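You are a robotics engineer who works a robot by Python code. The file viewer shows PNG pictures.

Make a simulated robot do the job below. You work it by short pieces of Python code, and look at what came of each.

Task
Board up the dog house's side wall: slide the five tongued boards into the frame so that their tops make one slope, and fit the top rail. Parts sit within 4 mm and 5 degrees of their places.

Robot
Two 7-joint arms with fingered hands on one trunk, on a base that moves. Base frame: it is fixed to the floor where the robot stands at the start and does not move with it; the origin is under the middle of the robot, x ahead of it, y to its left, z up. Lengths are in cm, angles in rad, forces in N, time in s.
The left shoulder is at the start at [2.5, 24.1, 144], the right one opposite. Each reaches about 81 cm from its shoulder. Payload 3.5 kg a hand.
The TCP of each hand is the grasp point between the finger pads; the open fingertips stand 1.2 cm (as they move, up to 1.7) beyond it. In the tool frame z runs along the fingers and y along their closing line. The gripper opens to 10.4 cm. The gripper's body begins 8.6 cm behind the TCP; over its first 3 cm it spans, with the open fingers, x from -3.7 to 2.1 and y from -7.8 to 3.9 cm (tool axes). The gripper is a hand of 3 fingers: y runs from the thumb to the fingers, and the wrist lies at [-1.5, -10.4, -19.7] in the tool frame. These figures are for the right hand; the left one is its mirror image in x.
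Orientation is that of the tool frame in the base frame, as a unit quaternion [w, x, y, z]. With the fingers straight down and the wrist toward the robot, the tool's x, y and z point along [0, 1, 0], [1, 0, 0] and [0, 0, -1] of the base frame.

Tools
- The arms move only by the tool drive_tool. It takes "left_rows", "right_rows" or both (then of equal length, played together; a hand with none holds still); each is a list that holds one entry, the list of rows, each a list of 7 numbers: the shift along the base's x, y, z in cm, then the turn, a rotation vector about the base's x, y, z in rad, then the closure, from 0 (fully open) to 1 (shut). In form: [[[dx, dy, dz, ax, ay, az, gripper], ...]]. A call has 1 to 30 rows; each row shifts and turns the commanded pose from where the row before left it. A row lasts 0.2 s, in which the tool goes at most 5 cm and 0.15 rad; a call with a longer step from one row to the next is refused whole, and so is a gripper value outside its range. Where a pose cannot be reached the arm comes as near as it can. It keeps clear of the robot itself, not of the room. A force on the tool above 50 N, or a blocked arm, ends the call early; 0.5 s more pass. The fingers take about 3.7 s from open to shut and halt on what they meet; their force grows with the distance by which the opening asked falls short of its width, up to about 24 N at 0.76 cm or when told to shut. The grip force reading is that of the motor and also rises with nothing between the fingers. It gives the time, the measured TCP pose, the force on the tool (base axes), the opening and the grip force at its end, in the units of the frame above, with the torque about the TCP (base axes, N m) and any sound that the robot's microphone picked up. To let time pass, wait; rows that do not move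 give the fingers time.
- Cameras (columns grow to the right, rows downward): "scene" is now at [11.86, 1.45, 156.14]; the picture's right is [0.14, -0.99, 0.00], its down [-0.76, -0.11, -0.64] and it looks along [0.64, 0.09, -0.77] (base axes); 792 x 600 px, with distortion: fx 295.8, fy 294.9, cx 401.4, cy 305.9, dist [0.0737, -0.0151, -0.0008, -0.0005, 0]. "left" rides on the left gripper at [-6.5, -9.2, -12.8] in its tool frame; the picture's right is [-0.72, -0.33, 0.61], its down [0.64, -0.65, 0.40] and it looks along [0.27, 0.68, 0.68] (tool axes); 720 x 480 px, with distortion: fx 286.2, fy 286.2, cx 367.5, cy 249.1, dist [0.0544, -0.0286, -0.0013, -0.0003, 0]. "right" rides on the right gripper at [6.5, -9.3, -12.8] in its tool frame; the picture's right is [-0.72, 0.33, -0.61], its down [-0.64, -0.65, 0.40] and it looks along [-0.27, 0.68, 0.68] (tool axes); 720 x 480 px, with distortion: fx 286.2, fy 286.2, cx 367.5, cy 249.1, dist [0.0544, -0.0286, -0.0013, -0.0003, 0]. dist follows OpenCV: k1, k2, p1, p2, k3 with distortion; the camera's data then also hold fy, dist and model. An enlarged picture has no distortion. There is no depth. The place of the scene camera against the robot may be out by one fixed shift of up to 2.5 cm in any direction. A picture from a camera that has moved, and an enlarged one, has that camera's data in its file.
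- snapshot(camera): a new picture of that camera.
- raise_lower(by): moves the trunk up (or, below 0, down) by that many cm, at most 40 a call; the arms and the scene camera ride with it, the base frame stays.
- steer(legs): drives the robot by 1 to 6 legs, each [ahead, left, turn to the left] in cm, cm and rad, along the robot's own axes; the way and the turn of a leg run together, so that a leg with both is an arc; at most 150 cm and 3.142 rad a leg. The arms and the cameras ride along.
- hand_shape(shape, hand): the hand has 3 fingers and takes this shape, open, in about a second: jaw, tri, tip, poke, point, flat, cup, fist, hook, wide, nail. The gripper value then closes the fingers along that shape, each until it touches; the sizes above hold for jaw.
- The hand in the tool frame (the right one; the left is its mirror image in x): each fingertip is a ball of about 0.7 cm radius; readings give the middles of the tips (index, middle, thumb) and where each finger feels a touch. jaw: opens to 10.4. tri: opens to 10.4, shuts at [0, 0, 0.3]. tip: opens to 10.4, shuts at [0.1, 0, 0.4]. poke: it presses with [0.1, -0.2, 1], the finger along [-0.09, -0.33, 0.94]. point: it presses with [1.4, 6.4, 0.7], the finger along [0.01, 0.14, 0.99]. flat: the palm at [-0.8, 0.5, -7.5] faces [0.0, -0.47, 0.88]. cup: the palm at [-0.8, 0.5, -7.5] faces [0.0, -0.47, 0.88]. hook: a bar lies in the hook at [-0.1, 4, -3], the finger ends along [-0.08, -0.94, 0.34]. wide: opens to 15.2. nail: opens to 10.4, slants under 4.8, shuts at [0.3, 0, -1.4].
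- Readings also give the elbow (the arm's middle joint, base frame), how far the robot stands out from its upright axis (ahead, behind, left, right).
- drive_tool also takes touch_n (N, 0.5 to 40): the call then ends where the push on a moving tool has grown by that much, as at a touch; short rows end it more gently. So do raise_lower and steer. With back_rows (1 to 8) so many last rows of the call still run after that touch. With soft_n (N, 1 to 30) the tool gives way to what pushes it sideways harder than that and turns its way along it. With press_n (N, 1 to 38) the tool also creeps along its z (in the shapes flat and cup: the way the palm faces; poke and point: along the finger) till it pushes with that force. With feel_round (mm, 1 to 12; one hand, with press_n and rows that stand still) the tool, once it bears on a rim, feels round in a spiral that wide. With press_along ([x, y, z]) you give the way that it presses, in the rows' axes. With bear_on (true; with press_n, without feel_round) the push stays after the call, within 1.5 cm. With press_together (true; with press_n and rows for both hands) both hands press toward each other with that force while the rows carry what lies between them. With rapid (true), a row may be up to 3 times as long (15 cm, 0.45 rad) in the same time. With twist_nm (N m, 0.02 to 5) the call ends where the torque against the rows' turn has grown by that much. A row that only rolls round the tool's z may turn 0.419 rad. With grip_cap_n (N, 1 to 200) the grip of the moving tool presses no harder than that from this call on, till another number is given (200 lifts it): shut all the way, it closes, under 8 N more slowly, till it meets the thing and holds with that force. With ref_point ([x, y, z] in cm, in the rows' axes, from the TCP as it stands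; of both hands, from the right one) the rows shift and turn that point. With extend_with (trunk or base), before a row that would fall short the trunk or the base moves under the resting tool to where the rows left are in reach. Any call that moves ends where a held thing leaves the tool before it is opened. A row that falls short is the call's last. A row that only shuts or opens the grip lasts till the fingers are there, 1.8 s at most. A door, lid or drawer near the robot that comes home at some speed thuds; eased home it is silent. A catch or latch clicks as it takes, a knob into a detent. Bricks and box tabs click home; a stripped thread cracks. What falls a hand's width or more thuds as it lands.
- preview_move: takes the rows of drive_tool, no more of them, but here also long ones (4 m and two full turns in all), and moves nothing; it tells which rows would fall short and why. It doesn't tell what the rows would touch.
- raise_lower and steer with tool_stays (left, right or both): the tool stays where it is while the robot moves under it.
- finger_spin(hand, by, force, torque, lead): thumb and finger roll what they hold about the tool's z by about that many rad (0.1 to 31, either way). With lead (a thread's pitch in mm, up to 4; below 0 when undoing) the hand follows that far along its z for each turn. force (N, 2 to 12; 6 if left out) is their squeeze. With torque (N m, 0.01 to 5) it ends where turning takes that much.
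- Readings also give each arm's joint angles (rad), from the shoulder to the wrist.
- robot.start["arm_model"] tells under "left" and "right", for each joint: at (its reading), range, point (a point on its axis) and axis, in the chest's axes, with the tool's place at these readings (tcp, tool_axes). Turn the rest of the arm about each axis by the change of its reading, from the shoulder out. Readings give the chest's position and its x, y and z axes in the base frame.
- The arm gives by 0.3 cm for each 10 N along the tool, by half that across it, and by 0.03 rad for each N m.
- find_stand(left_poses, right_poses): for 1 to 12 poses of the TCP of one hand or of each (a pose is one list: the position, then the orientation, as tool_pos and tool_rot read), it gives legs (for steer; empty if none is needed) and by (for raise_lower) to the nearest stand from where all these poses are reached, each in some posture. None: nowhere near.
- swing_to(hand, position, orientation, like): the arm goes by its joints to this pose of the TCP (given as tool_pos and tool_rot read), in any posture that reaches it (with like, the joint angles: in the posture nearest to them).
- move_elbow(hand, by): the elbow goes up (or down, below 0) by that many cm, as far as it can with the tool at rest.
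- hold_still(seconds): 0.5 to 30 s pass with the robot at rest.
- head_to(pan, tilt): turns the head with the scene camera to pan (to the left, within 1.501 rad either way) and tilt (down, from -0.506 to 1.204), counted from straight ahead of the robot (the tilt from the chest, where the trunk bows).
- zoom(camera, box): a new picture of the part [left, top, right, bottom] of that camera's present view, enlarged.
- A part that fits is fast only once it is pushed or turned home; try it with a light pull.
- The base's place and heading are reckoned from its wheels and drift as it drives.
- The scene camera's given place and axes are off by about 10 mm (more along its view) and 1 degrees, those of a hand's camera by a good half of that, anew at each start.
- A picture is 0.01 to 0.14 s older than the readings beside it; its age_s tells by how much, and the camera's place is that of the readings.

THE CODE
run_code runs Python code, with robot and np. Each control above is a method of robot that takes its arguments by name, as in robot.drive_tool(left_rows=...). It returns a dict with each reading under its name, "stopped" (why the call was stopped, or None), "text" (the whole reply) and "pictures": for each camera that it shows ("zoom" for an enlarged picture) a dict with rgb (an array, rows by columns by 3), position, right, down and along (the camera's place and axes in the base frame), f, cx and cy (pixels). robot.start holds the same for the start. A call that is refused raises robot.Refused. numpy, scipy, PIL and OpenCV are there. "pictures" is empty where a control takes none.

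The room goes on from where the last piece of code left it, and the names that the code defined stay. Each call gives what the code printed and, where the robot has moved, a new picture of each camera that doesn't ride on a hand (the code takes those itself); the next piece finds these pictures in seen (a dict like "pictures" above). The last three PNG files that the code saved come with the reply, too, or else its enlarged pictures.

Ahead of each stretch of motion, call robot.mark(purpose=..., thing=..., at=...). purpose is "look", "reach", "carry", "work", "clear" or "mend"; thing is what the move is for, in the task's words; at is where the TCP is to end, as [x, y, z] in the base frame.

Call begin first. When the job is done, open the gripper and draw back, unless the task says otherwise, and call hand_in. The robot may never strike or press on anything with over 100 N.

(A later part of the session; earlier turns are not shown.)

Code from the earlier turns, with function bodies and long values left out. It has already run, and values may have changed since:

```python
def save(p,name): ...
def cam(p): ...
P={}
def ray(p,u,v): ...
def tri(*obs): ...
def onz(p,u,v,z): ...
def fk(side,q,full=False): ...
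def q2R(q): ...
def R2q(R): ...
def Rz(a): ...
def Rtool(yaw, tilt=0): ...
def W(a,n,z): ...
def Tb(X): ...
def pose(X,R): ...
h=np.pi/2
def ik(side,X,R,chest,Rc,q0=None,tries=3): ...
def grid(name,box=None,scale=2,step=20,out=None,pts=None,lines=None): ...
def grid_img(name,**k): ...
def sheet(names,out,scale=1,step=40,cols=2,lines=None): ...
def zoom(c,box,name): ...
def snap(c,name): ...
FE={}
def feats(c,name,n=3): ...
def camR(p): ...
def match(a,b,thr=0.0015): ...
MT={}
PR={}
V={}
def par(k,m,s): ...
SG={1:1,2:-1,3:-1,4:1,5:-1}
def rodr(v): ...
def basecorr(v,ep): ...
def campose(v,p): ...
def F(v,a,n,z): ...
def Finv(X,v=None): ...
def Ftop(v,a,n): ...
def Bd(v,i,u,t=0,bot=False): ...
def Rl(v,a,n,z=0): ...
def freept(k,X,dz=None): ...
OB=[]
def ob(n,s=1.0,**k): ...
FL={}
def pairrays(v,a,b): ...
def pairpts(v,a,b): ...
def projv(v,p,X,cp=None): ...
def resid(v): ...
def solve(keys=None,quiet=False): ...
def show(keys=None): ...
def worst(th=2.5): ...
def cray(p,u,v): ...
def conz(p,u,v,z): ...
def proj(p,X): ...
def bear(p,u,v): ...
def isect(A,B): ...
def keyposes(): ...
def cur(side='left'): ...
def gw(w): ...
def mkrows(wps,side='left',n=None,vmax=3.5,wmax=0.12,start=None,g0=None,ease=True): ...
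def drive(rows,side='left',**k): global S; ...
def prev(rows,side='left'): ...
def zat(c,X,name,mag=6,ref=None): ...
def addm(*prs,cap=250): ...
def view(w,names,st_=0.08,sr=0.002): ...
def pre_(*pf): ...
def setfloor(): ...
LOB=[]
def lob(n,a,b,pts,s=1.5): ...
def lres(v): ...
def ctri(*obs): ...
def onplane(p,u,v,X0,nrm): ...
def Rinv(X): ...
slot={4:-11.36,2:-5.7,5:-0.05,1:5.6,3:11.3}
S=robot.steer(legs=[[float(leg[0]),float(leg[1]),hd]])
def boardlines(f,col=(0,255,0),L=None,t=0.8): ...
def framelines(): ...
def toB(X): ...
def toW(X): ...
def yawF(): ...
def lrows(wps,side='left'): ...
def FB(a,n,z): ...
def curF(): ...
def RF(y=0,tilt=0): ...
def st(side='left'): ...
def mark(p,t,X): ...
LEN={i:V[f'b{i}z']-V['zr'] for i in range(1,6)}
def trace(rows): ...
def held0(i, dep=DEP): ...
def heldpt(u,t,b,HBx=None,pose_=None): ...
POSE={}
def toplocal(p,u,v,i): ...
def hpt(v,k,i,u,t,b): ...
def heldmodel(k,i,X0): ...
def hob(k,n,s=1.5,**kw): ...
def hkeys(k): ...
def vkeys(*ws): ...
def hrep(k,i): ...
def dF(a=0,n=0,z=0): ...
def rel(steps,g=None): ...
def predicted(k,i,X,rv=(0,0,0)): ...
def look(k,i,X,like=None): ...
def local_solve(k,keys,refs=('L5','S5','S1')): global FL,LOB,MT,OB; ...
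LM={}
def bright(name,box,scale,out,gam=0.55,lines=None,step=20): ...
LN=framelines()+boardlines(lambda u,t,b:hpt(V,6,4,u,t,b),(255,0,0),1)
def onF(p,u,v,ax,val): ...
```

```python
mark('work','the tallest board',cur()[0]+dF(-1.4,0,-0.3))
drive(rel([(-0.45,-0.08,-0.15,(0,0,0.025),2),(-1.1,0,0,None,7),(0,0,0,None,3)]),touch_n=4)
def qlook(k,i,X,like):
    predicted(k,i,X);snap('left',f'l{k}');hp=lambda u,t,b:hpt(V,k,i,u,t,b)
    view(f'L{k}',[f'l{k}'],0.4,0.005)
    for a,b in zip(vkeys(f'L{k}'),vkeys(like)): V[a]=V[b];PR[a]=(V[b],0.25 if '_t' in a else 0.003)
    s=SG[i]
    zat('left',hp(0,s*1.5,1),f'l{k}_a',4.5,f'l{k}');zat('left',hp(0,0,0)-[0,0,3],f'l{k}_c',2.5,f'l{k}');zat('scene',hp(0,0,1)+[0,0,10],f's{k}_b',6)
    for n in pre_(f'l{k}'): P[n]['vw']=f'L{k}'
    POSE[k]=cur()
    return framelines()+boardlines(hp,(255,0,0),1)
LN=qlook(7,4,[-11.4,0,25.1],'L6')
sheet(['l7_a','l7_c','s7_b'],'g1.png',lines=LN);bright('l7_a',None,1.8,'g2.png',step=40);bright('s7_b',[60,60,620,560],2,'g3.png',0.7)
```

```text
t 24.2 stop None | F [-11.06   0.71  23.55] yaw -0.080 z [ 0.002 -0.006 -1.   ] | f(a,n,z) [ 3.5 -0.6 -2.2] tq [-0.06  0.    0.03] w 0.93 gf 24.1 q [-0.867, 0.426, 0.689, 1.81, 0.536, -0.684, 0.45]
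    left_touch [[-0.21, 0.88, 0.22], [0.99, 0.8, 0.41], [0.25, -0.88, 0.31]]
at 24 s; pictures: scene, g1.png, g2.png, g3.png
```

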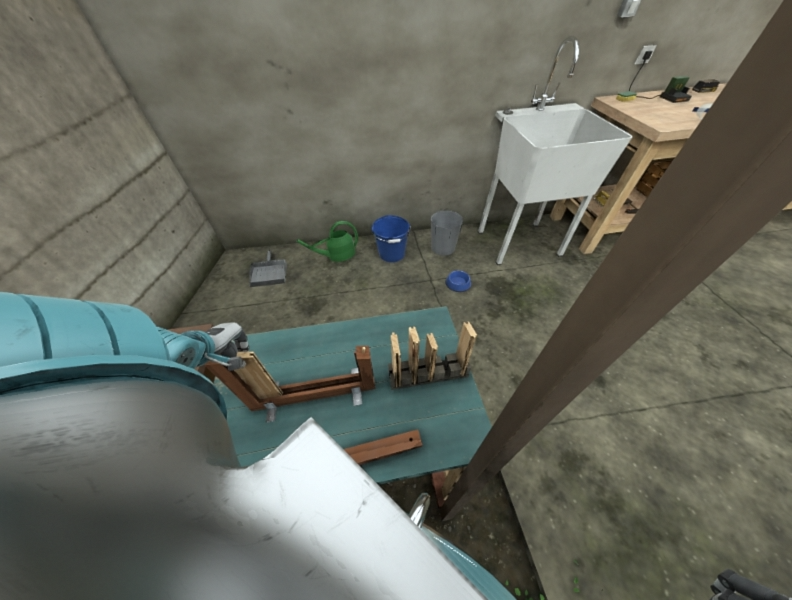

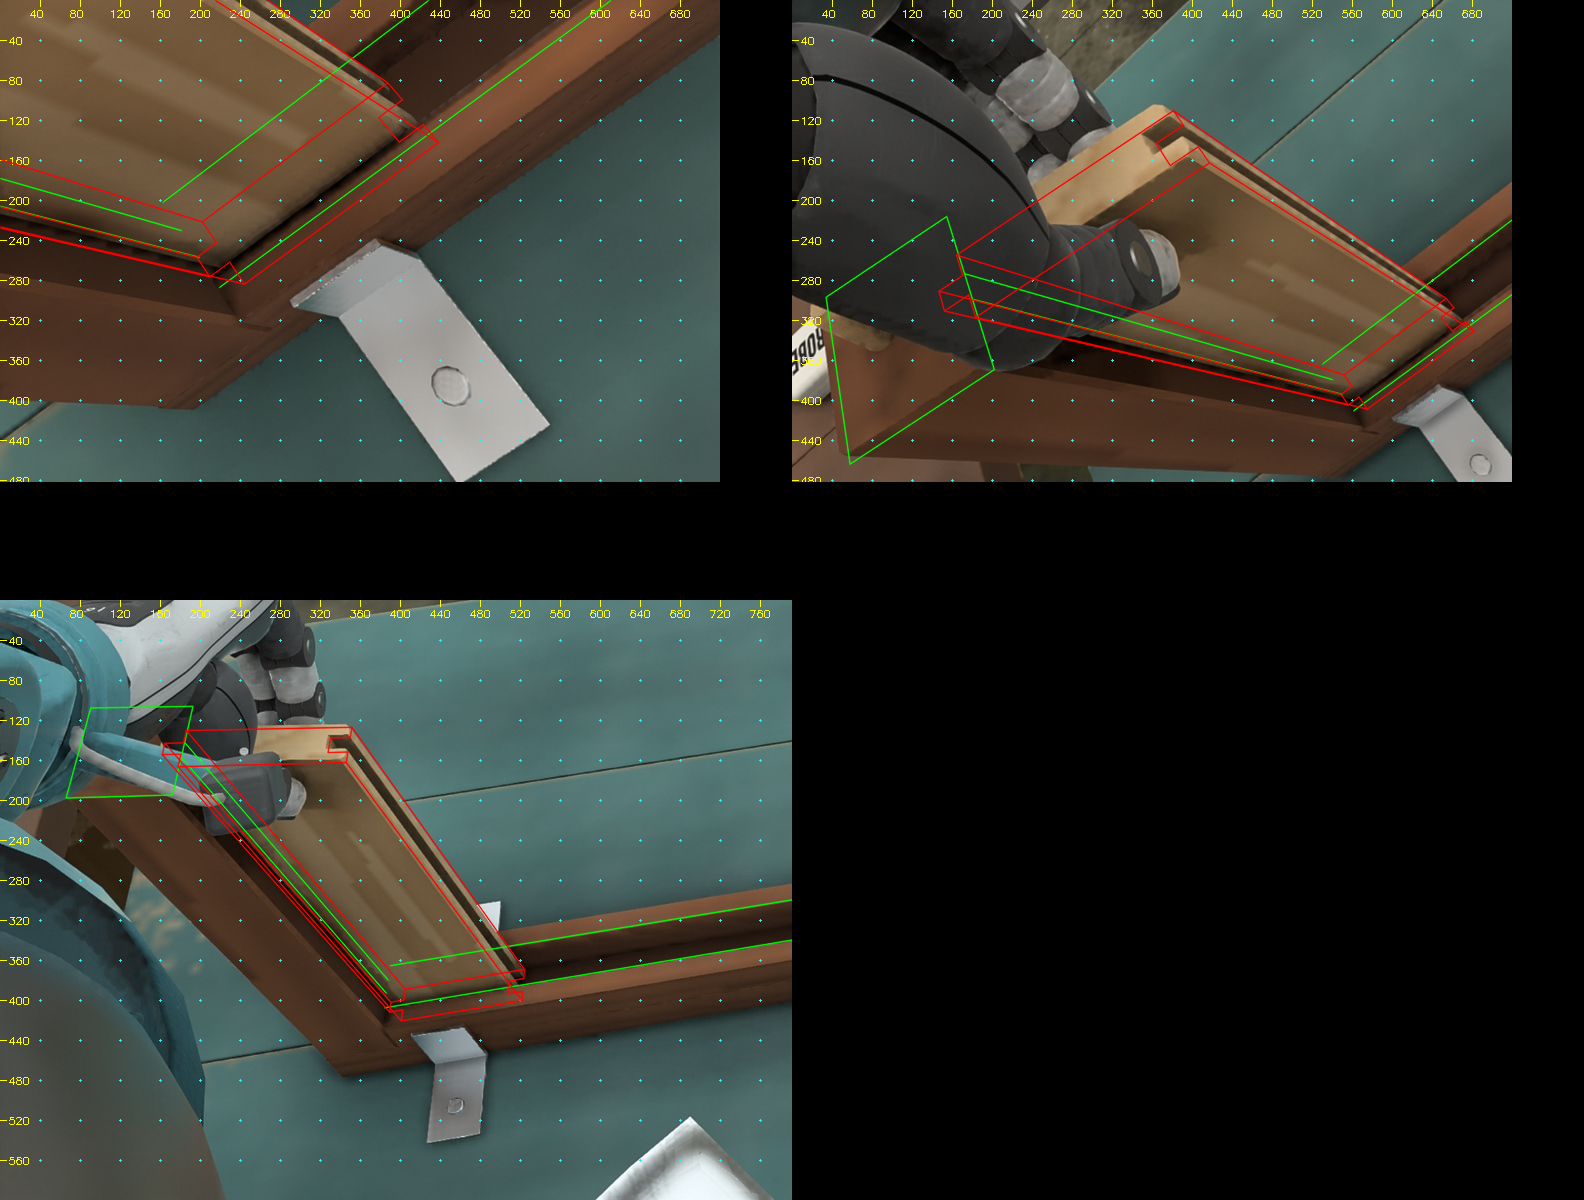

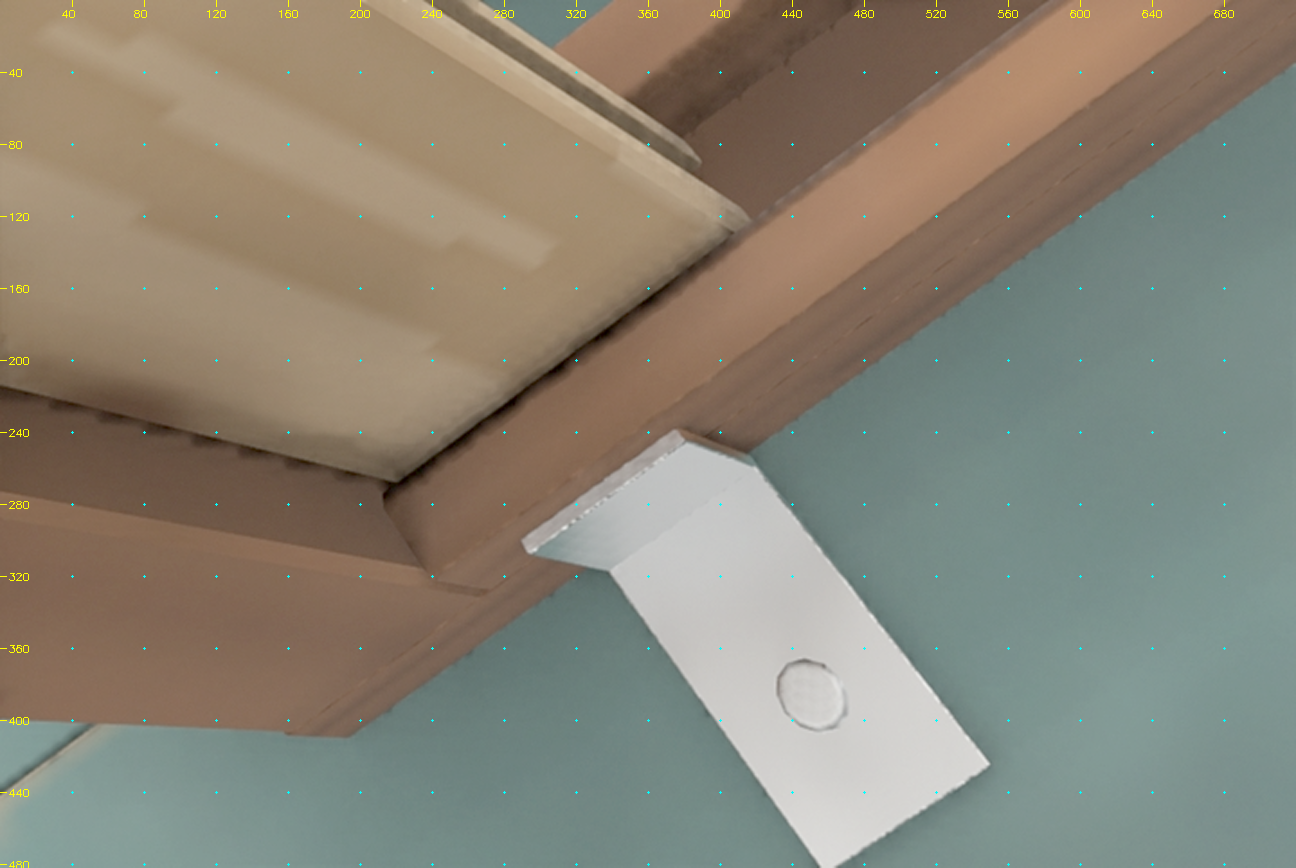

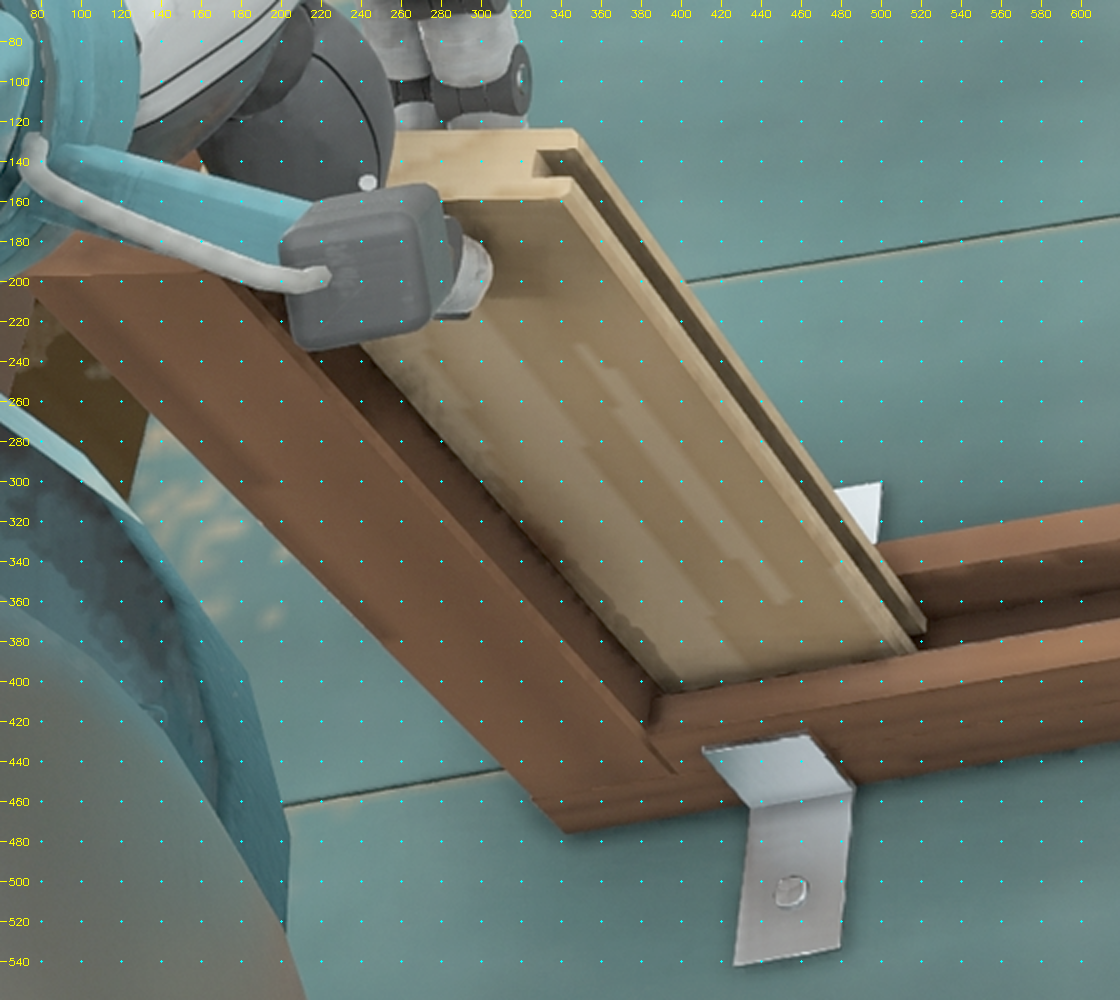

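```python
drive(rel([(0,0,-0.7,None,5),(0,0,0,None,2)]),touch_n=6)
print(S['left_fingertips'])
```

```text
t 25.8 stop None | F [-11.01   0.72  23.02] yaw -0.080 z [ 0.003 -0.003 -1.   ] | f(a,n,z) [ 2.7 -1.1  3.6] tq [-0.06  0.01  0.05] w 0.93 gf 23.7 q [-0.855, 0.424, 0.681, 1.792, 0.527, -0.672, 0.447]
    left_touch [[-0.23, 0.84, 0.32], [0.99, 0.81, 0.44], [0.22, -0.84, 0.31]]
[[-0.15, 1.12, 0.25], [1.12, 1.19, 0.4], [0.22, -1.29, 0.28]]
at 26 s; pictures: scene
```

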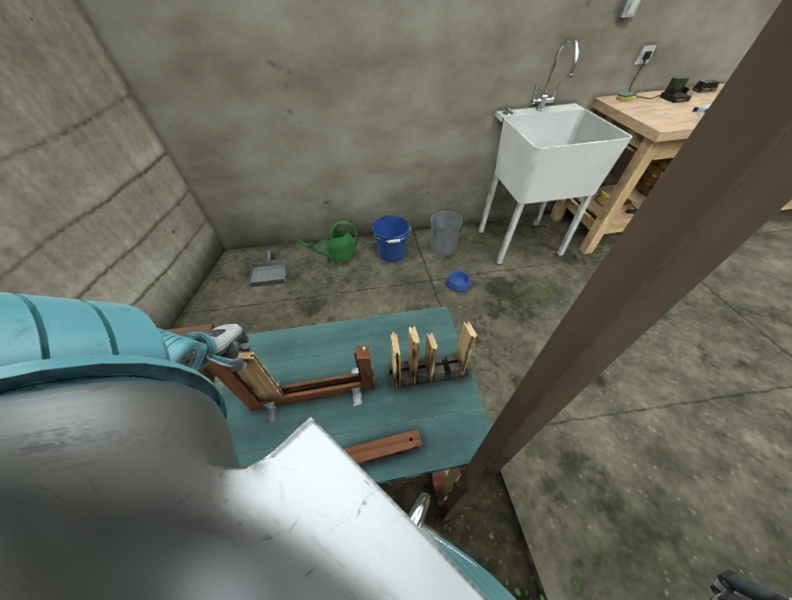

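```python
PLACED={4:cur()}
G4=np.array([66.17,3.64,94.25])
def graspX(i): return G4+Bd(V,i,0)-Bd(V,4,0)
X0,R0_=cur()
mark('clear','the tallest board',X0+[0,0,7])
drive([[0,0,0,0,0,0,gw(3.2)]])
B=graspX(2)
wps=[(X0+dF(0.2,0,5.5),None,None),(X0+dF(5,0,8),RF(-0.2),None),(B+dF(-5,0,8),RF(-h+0.1),None),(B+dF(0,0,5),RF(-h),None)]
rows=mkrows(wps)+rel([(0,0,-4.2,None,3),(0,0,-0.8,None,1)]);prev(rows);trace(rows)
mark('reach','the second tallest board',B)
drive(rows);print(cur()[0]-B)
def racklook(k,i):
    snap('left',f'l{k}');zat('left',toW(cur()[0]),f'l{k}_h',2.5,f'l{k}');zat('scene',toW(cur()[0])-[0,0,3],f's{k}_h',6);zat('scene',F(V,-5,0,12),f's{k}_F',6)
    sheet([f'l{k}_h',f's{k}_h',f's{k}_F'],'g1.png',lines=boardlines(lambda u,t,b:Bd(V,i,u,t,b)))
racklook(8,2)
```

```text
t 28.1 stop None | F [-11.01   0.71  23.04] yaw -0.080 z [ 0.001 -0.002 -1.   ] | f(a,n,z) [ 0.3 -0.1 -0.3] tq [0.01 0.   0.03] w 3.01 gf 0.0 q [-0.855, 0.422, 0.681, 1.796, 0.525, -0.677, 0.447]
24 rows: every row is in reach
left fingertips at the last pose, as now bent (base frame): [[60.9, 9.6, 92.2], [62.2, 10.7, 92.2], [58.3, 13.5, 92.3]]
[-11.    0.7  24.3] -0.08; [-10.9   0.7  26.5] -0.08; [-10.7   0.7  28.8] -0.08; [-8.1  0.7 30.6] -0.14; [-5.1  0.7 31. ] -0.23; [-2.6  0.7 31. ] -0.32; [-0.1  0.7 30.9] -0.42; [ 2.3  0.7 30.9] -0.52; [ 4.7  0.6 30.8] -0.64; [ 7.1  0.6 30.6] -0.76; [ 9.5  0.6 30.5] -0.87; [11.8  0.6 30.2] -0.99; [14.2  0.5 30. ] -1.10; [16.6  0.5 29.7] -1.21; [19.   0.5 29.4] -1.31; [21.4  0.5 29.1] -1.40; [23.9  0.5 28.7] -1.47; [26.4  0.5 27.5] -1.52; [28.2  0.5 26.2] -1.56; [29.   0.5 25.6] -1.57; [29.   0.5 24.2] -1.57; [29.   0.5 22.8] -1.57; [29.   0.5 21.4] -1.57; [29.   0.5 20.6] -1.57; 
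t 33.2 stop None | F [29.02  0.51 20.26] yaw -1.567 z [-0.001 -0.002 -1.   ] | f(a,n,z) [-0.7  0.7 -0.3] tq [-0.01  0.01 -0.01] w 3.01 gf 0.1 q [0.255, 0.696, -0.428, 1.286, 1.215, -0.805, -0.792]
[ 0.018  0.034 -0.384]
at 33 s; pictures: scene, g1.png
```

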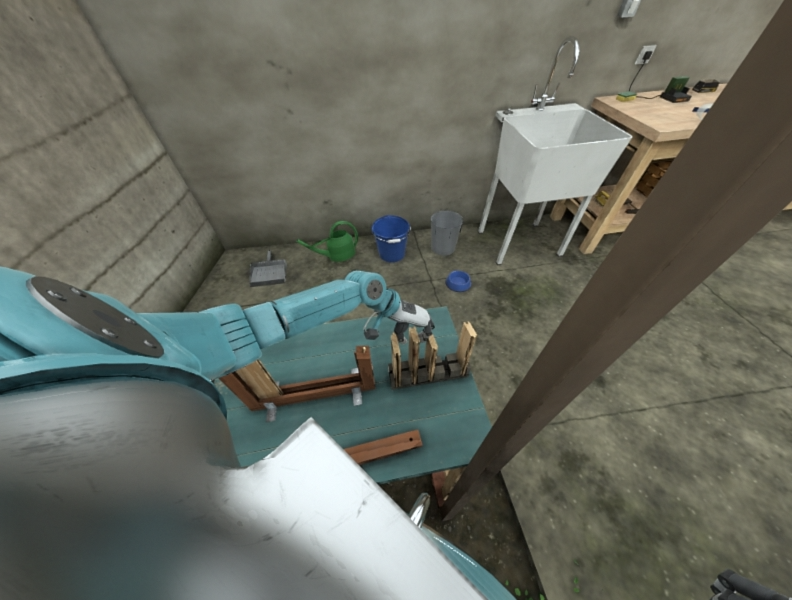

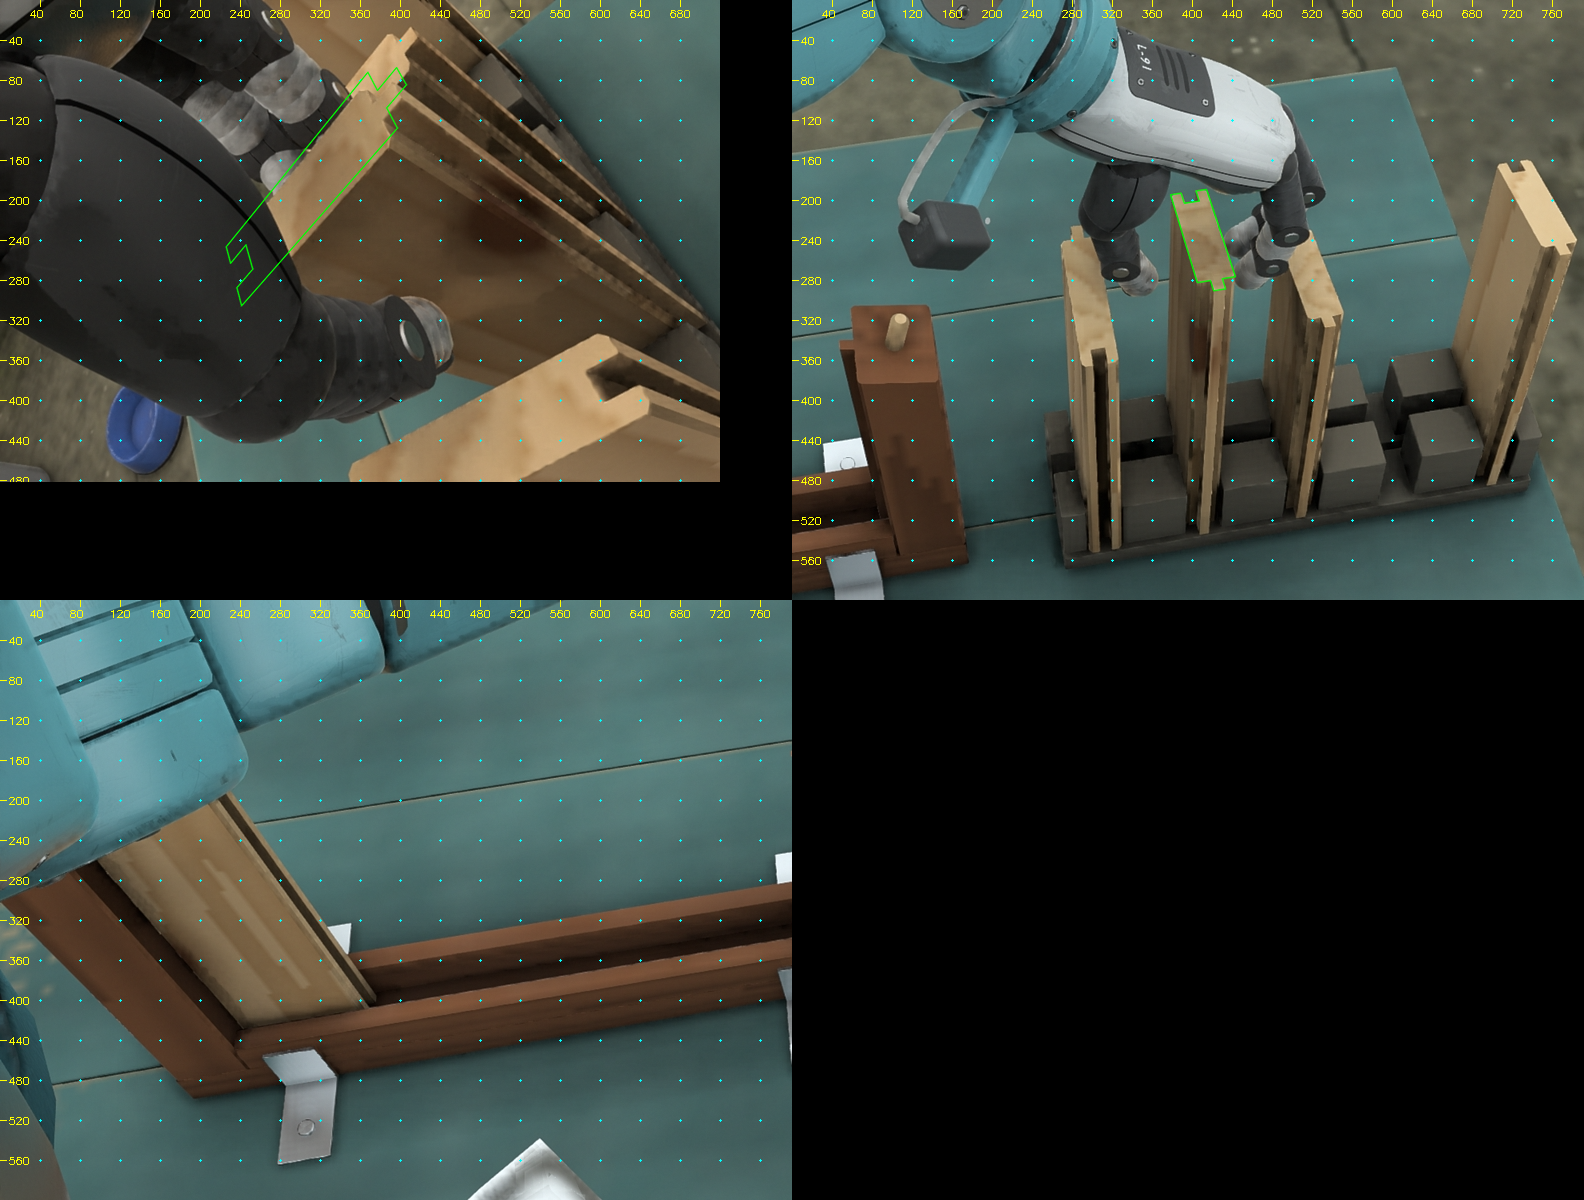

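```python
drive(rel([(0.2,0,0.2,None,1)],gw(2.2))+[[0,0,0,0,0,0,1.0]])
NAME={4:'the tallest board',2:'the second tallest board',5:'the middle board',1:'the second shortest board',3:'the shortest board'}
c=curF();hang=c[2]-(V['zr']-V['zt']);print(hang)
yf=-2*h-0.09
wps=[(FB(c[0],c[1],c[2]+4.0),None,1),(FB(c[0],c[1]-0.6,c[2]+6.2),None,1),(FB(c[0]-0.3,-7.0,c[2]+6.8),RF(-h),1),(FB(c[0]-5,-8.5,c[2]+6.8),RF(-h-0.2),1),(FB(14,-7.3,c[2]+6.5),RF(-h-0.85),1),(FB(2,-1,hang+7),RF(yf+0.1),1),(FB(slot[2]+2.0,0,hang+5.6),RF(yf),1)]
rows=mkrows(wps,n=26);prev(rows);trace(rows)
if S['left_grasp_force']>15 and len(S.get('left_touch',[]))==3:
    mark('carry',NAME[2],FB(slot[2],0,hang+2.2));drive(rows)
    for a in vkeys('LN'): V[a]=0
    LN=look(9,2,curF()+[0,0,LEN[2]-hang],'LN')
    for a in vkeys('L9'): PR[a]=(0,0.5 if '_t' in a else 0.008)
    sheet(['l9','l9_a','l9_c','s9_b'],'g1.png',lines=LN);sheet(['l9','l9_a','l9_c','s9_b'],'g2.png')
```

```text
t 35.1 stop None | F [29.14  0.38 20.51] yaw -1.569 z [-0.001 -0.002 -1.   ] | f(a,n,z) [ 0.2 -0.3  0.3] tq [ 0.01 -0.05 -0.06] w 1.29 gf 24.1 q [0.255, 0.698, -0.428, 1.293, 1.211, -0.808, -0.785]
    left_touch [[-0.52, 0.5, 0.19], [1.17, 0.51, 0.37], [0.0, -1.13, 0.21]]
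19.343017974077654
26 rows: every row is in reach
left fingertips at the last pose, as now bent (base frame): [[36.8, 35.7, 97.0], [37.8, 34.4, 96.8], [39.1, 36.8, 97.0]]
[29.1  0.4 21.4] -1.57; [29.1  0.4 23.2] -1.57; [29.1  0.1 26.1] -1.57; [29.3 -1.6 27. ] -1.57; [29.4 -4.8 27.2] -1.57; [28.6 -7.2 27.3] -1.57; [26.5 -8.1 27.3] -1.65; [24.2 -8.5 27.3] -1.77; [22.6 -8.6 27.3] -1.86; [21.  -8.6 27.3] -1.95; [19.6 -8.6 27.2] -2.04; [18.2 -8.4 27.2] -2.14; [16.9 -8.1 27.1] -2.23; [15.5 -7.8 27.1] -2.32; [14.1 -7.3 27. ] -2.41; [12.7 -6.8 27. ] -2.51; [11.3 -6.1 26.9] -2.61; [ 9.9 -5.2 26.9] -2.71; [ 8.4 -4.4 26.8] -2.82; [ 6.9 -3.4 26.7] -2.91; [ 5.2 -2.5 26.6] -3.00; [ 3.5 -1.6 26.5] -3.08; [ 1.6 -0.8 26.3] -3.14; [-0.9 -0.3 25.7] -3.19; [-2.8 -0.1 25.2] -3.22; [-3.7 -0.  24.9] -3.23; 
t 40.6 stop None | F [-3.71  0.01 25.07] yaw -3.228 z [-0.005 -0.004 -1.   ] | f(a,n,z) [ 0.3 -0.1 -0.6] tq [ 0.01 -0.03  0.  ] w 1.2 gf 23.9 q [0.009, 1.197, -0.442, 1.178, 1.67, -1.609, -2.681]
    left_touch [[-0.51, 0.47, 0.19], [1.04, 0.37, 0.43], [0.01, -1.12, 0.18]]
at 41 s; pictures: scene, g1.png, g2.png
```

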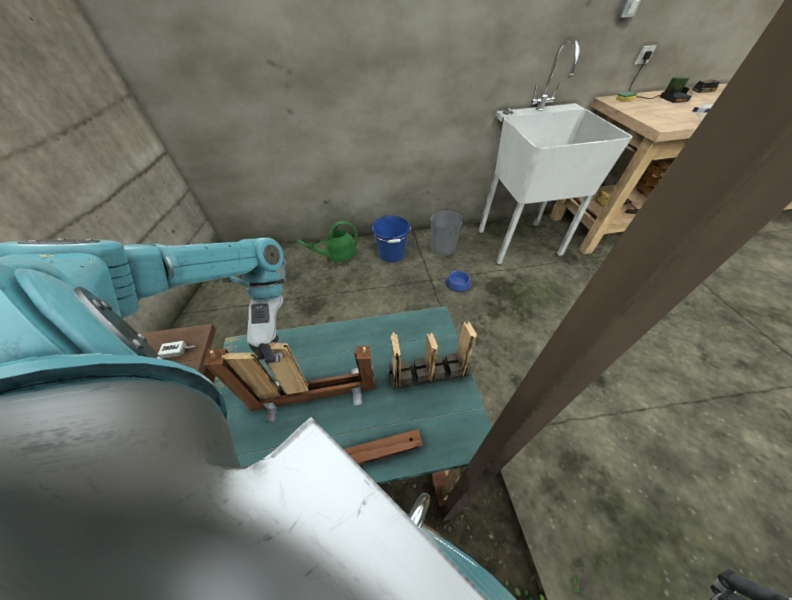

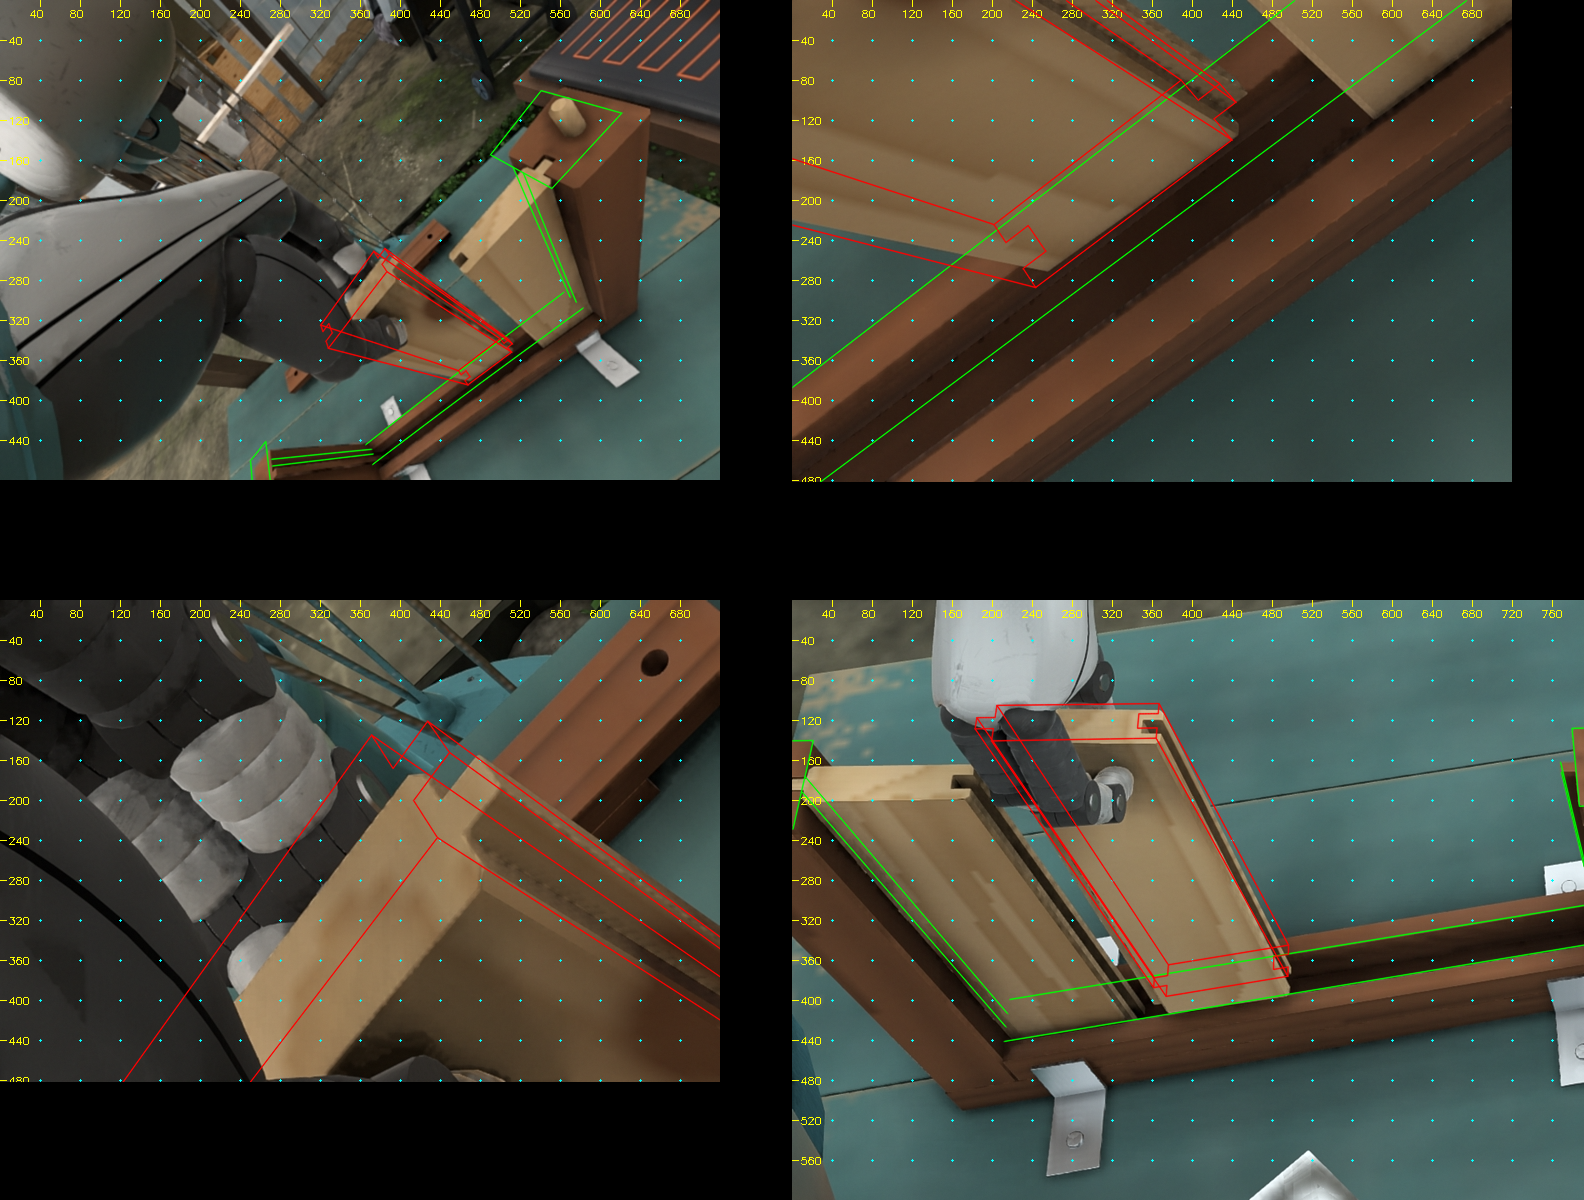

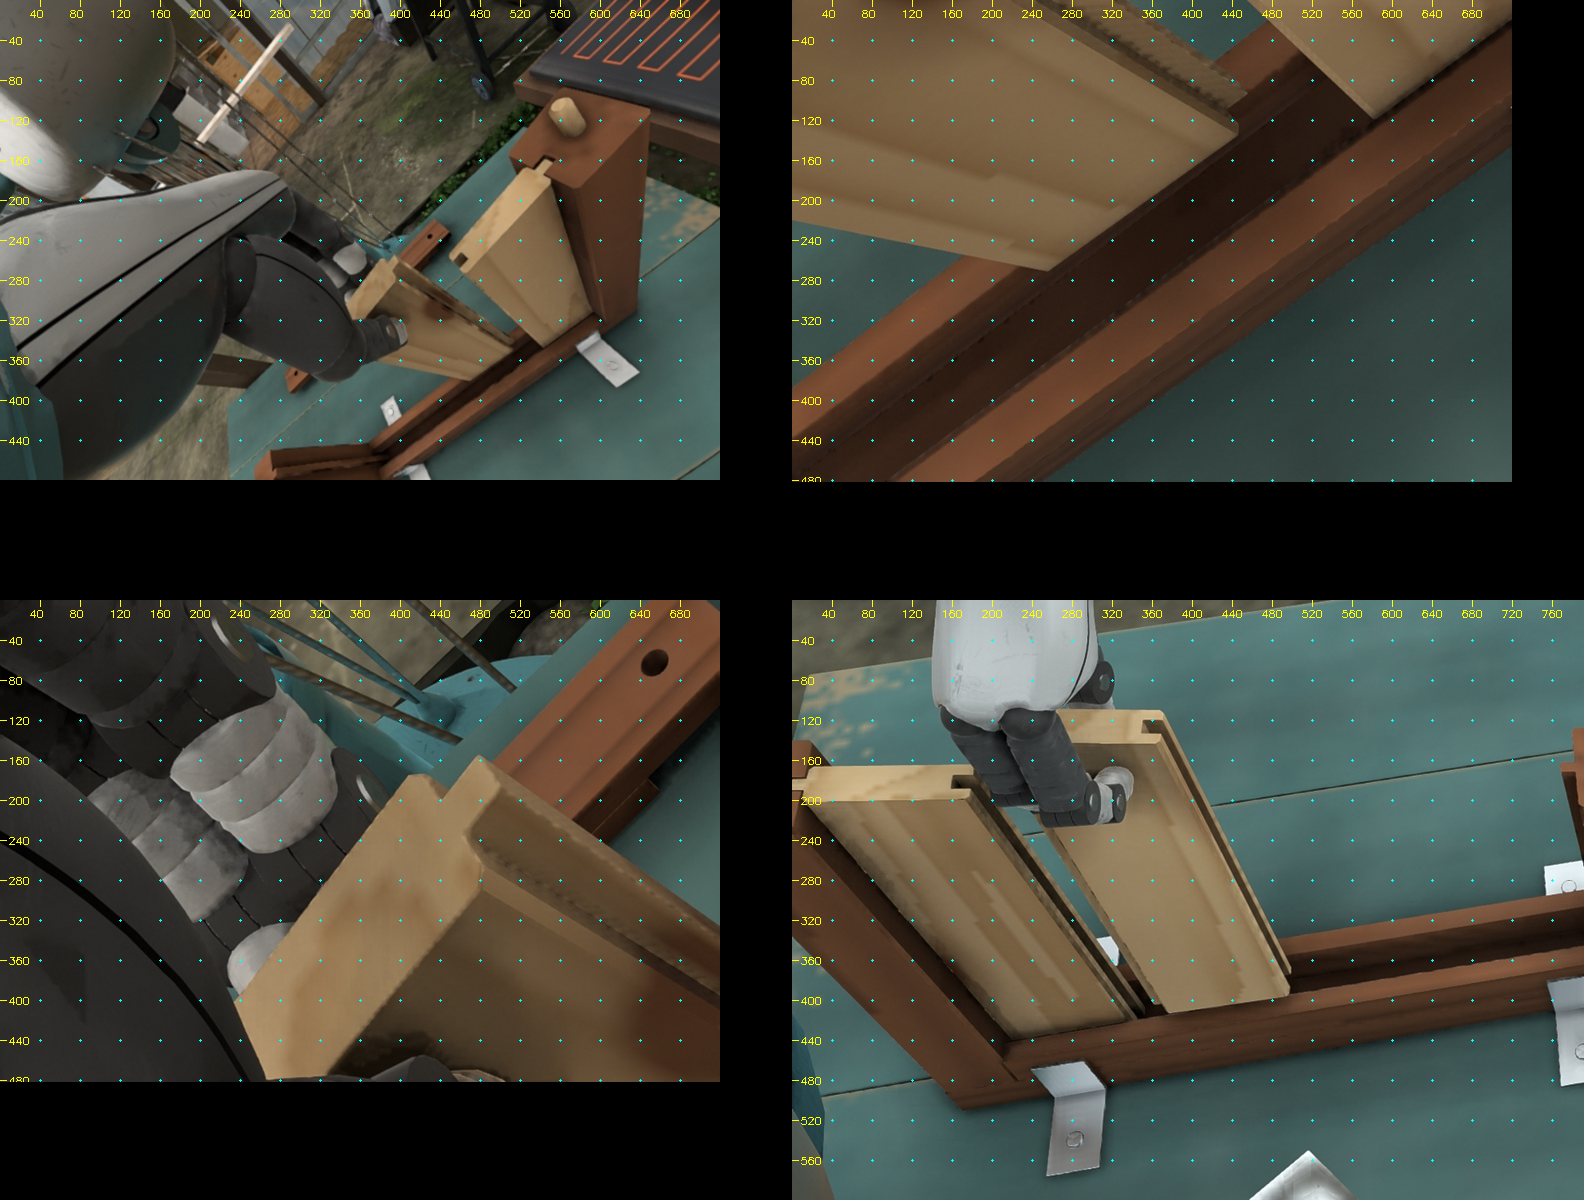

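```python
def zpx(c,u,v,name,mag=6,vw=None):
    Wd,H=(792,600) if c=='scene' else (720,480)
    w_,h_=Wd/mag,H/mag;x0=np.clip(u-w_/2,0,Wd-w_);y0=np.clip(v-h_/2,0,H-h_)
    p=zoom(c,[x0,y0,x0+w_,y0+h_],name);p['vw']=vw or name.split('_')[0].upper();return p
zpx('left',580,140,'l9_p',4);zpx('left',600,350,'l9_k',6);zpx('left',340,420,'l9_r',4);zpx('left',455,255,'l9_n',6)
sheet(['l9_p','l9_k','l9_r','l9_n'],'g1.png');zat('scene',Ftop(V,-10,0),'s9_t',6);P['s9_t']['vw']='S9'
grid('s9_t',[220,200,650,350],3.5,out='g2.png');grid('s9_b',[140,320,540,590],3,out='g3.png')
```

```text
at 41 s; pictures: g1.png, g2.png, g3.png
```

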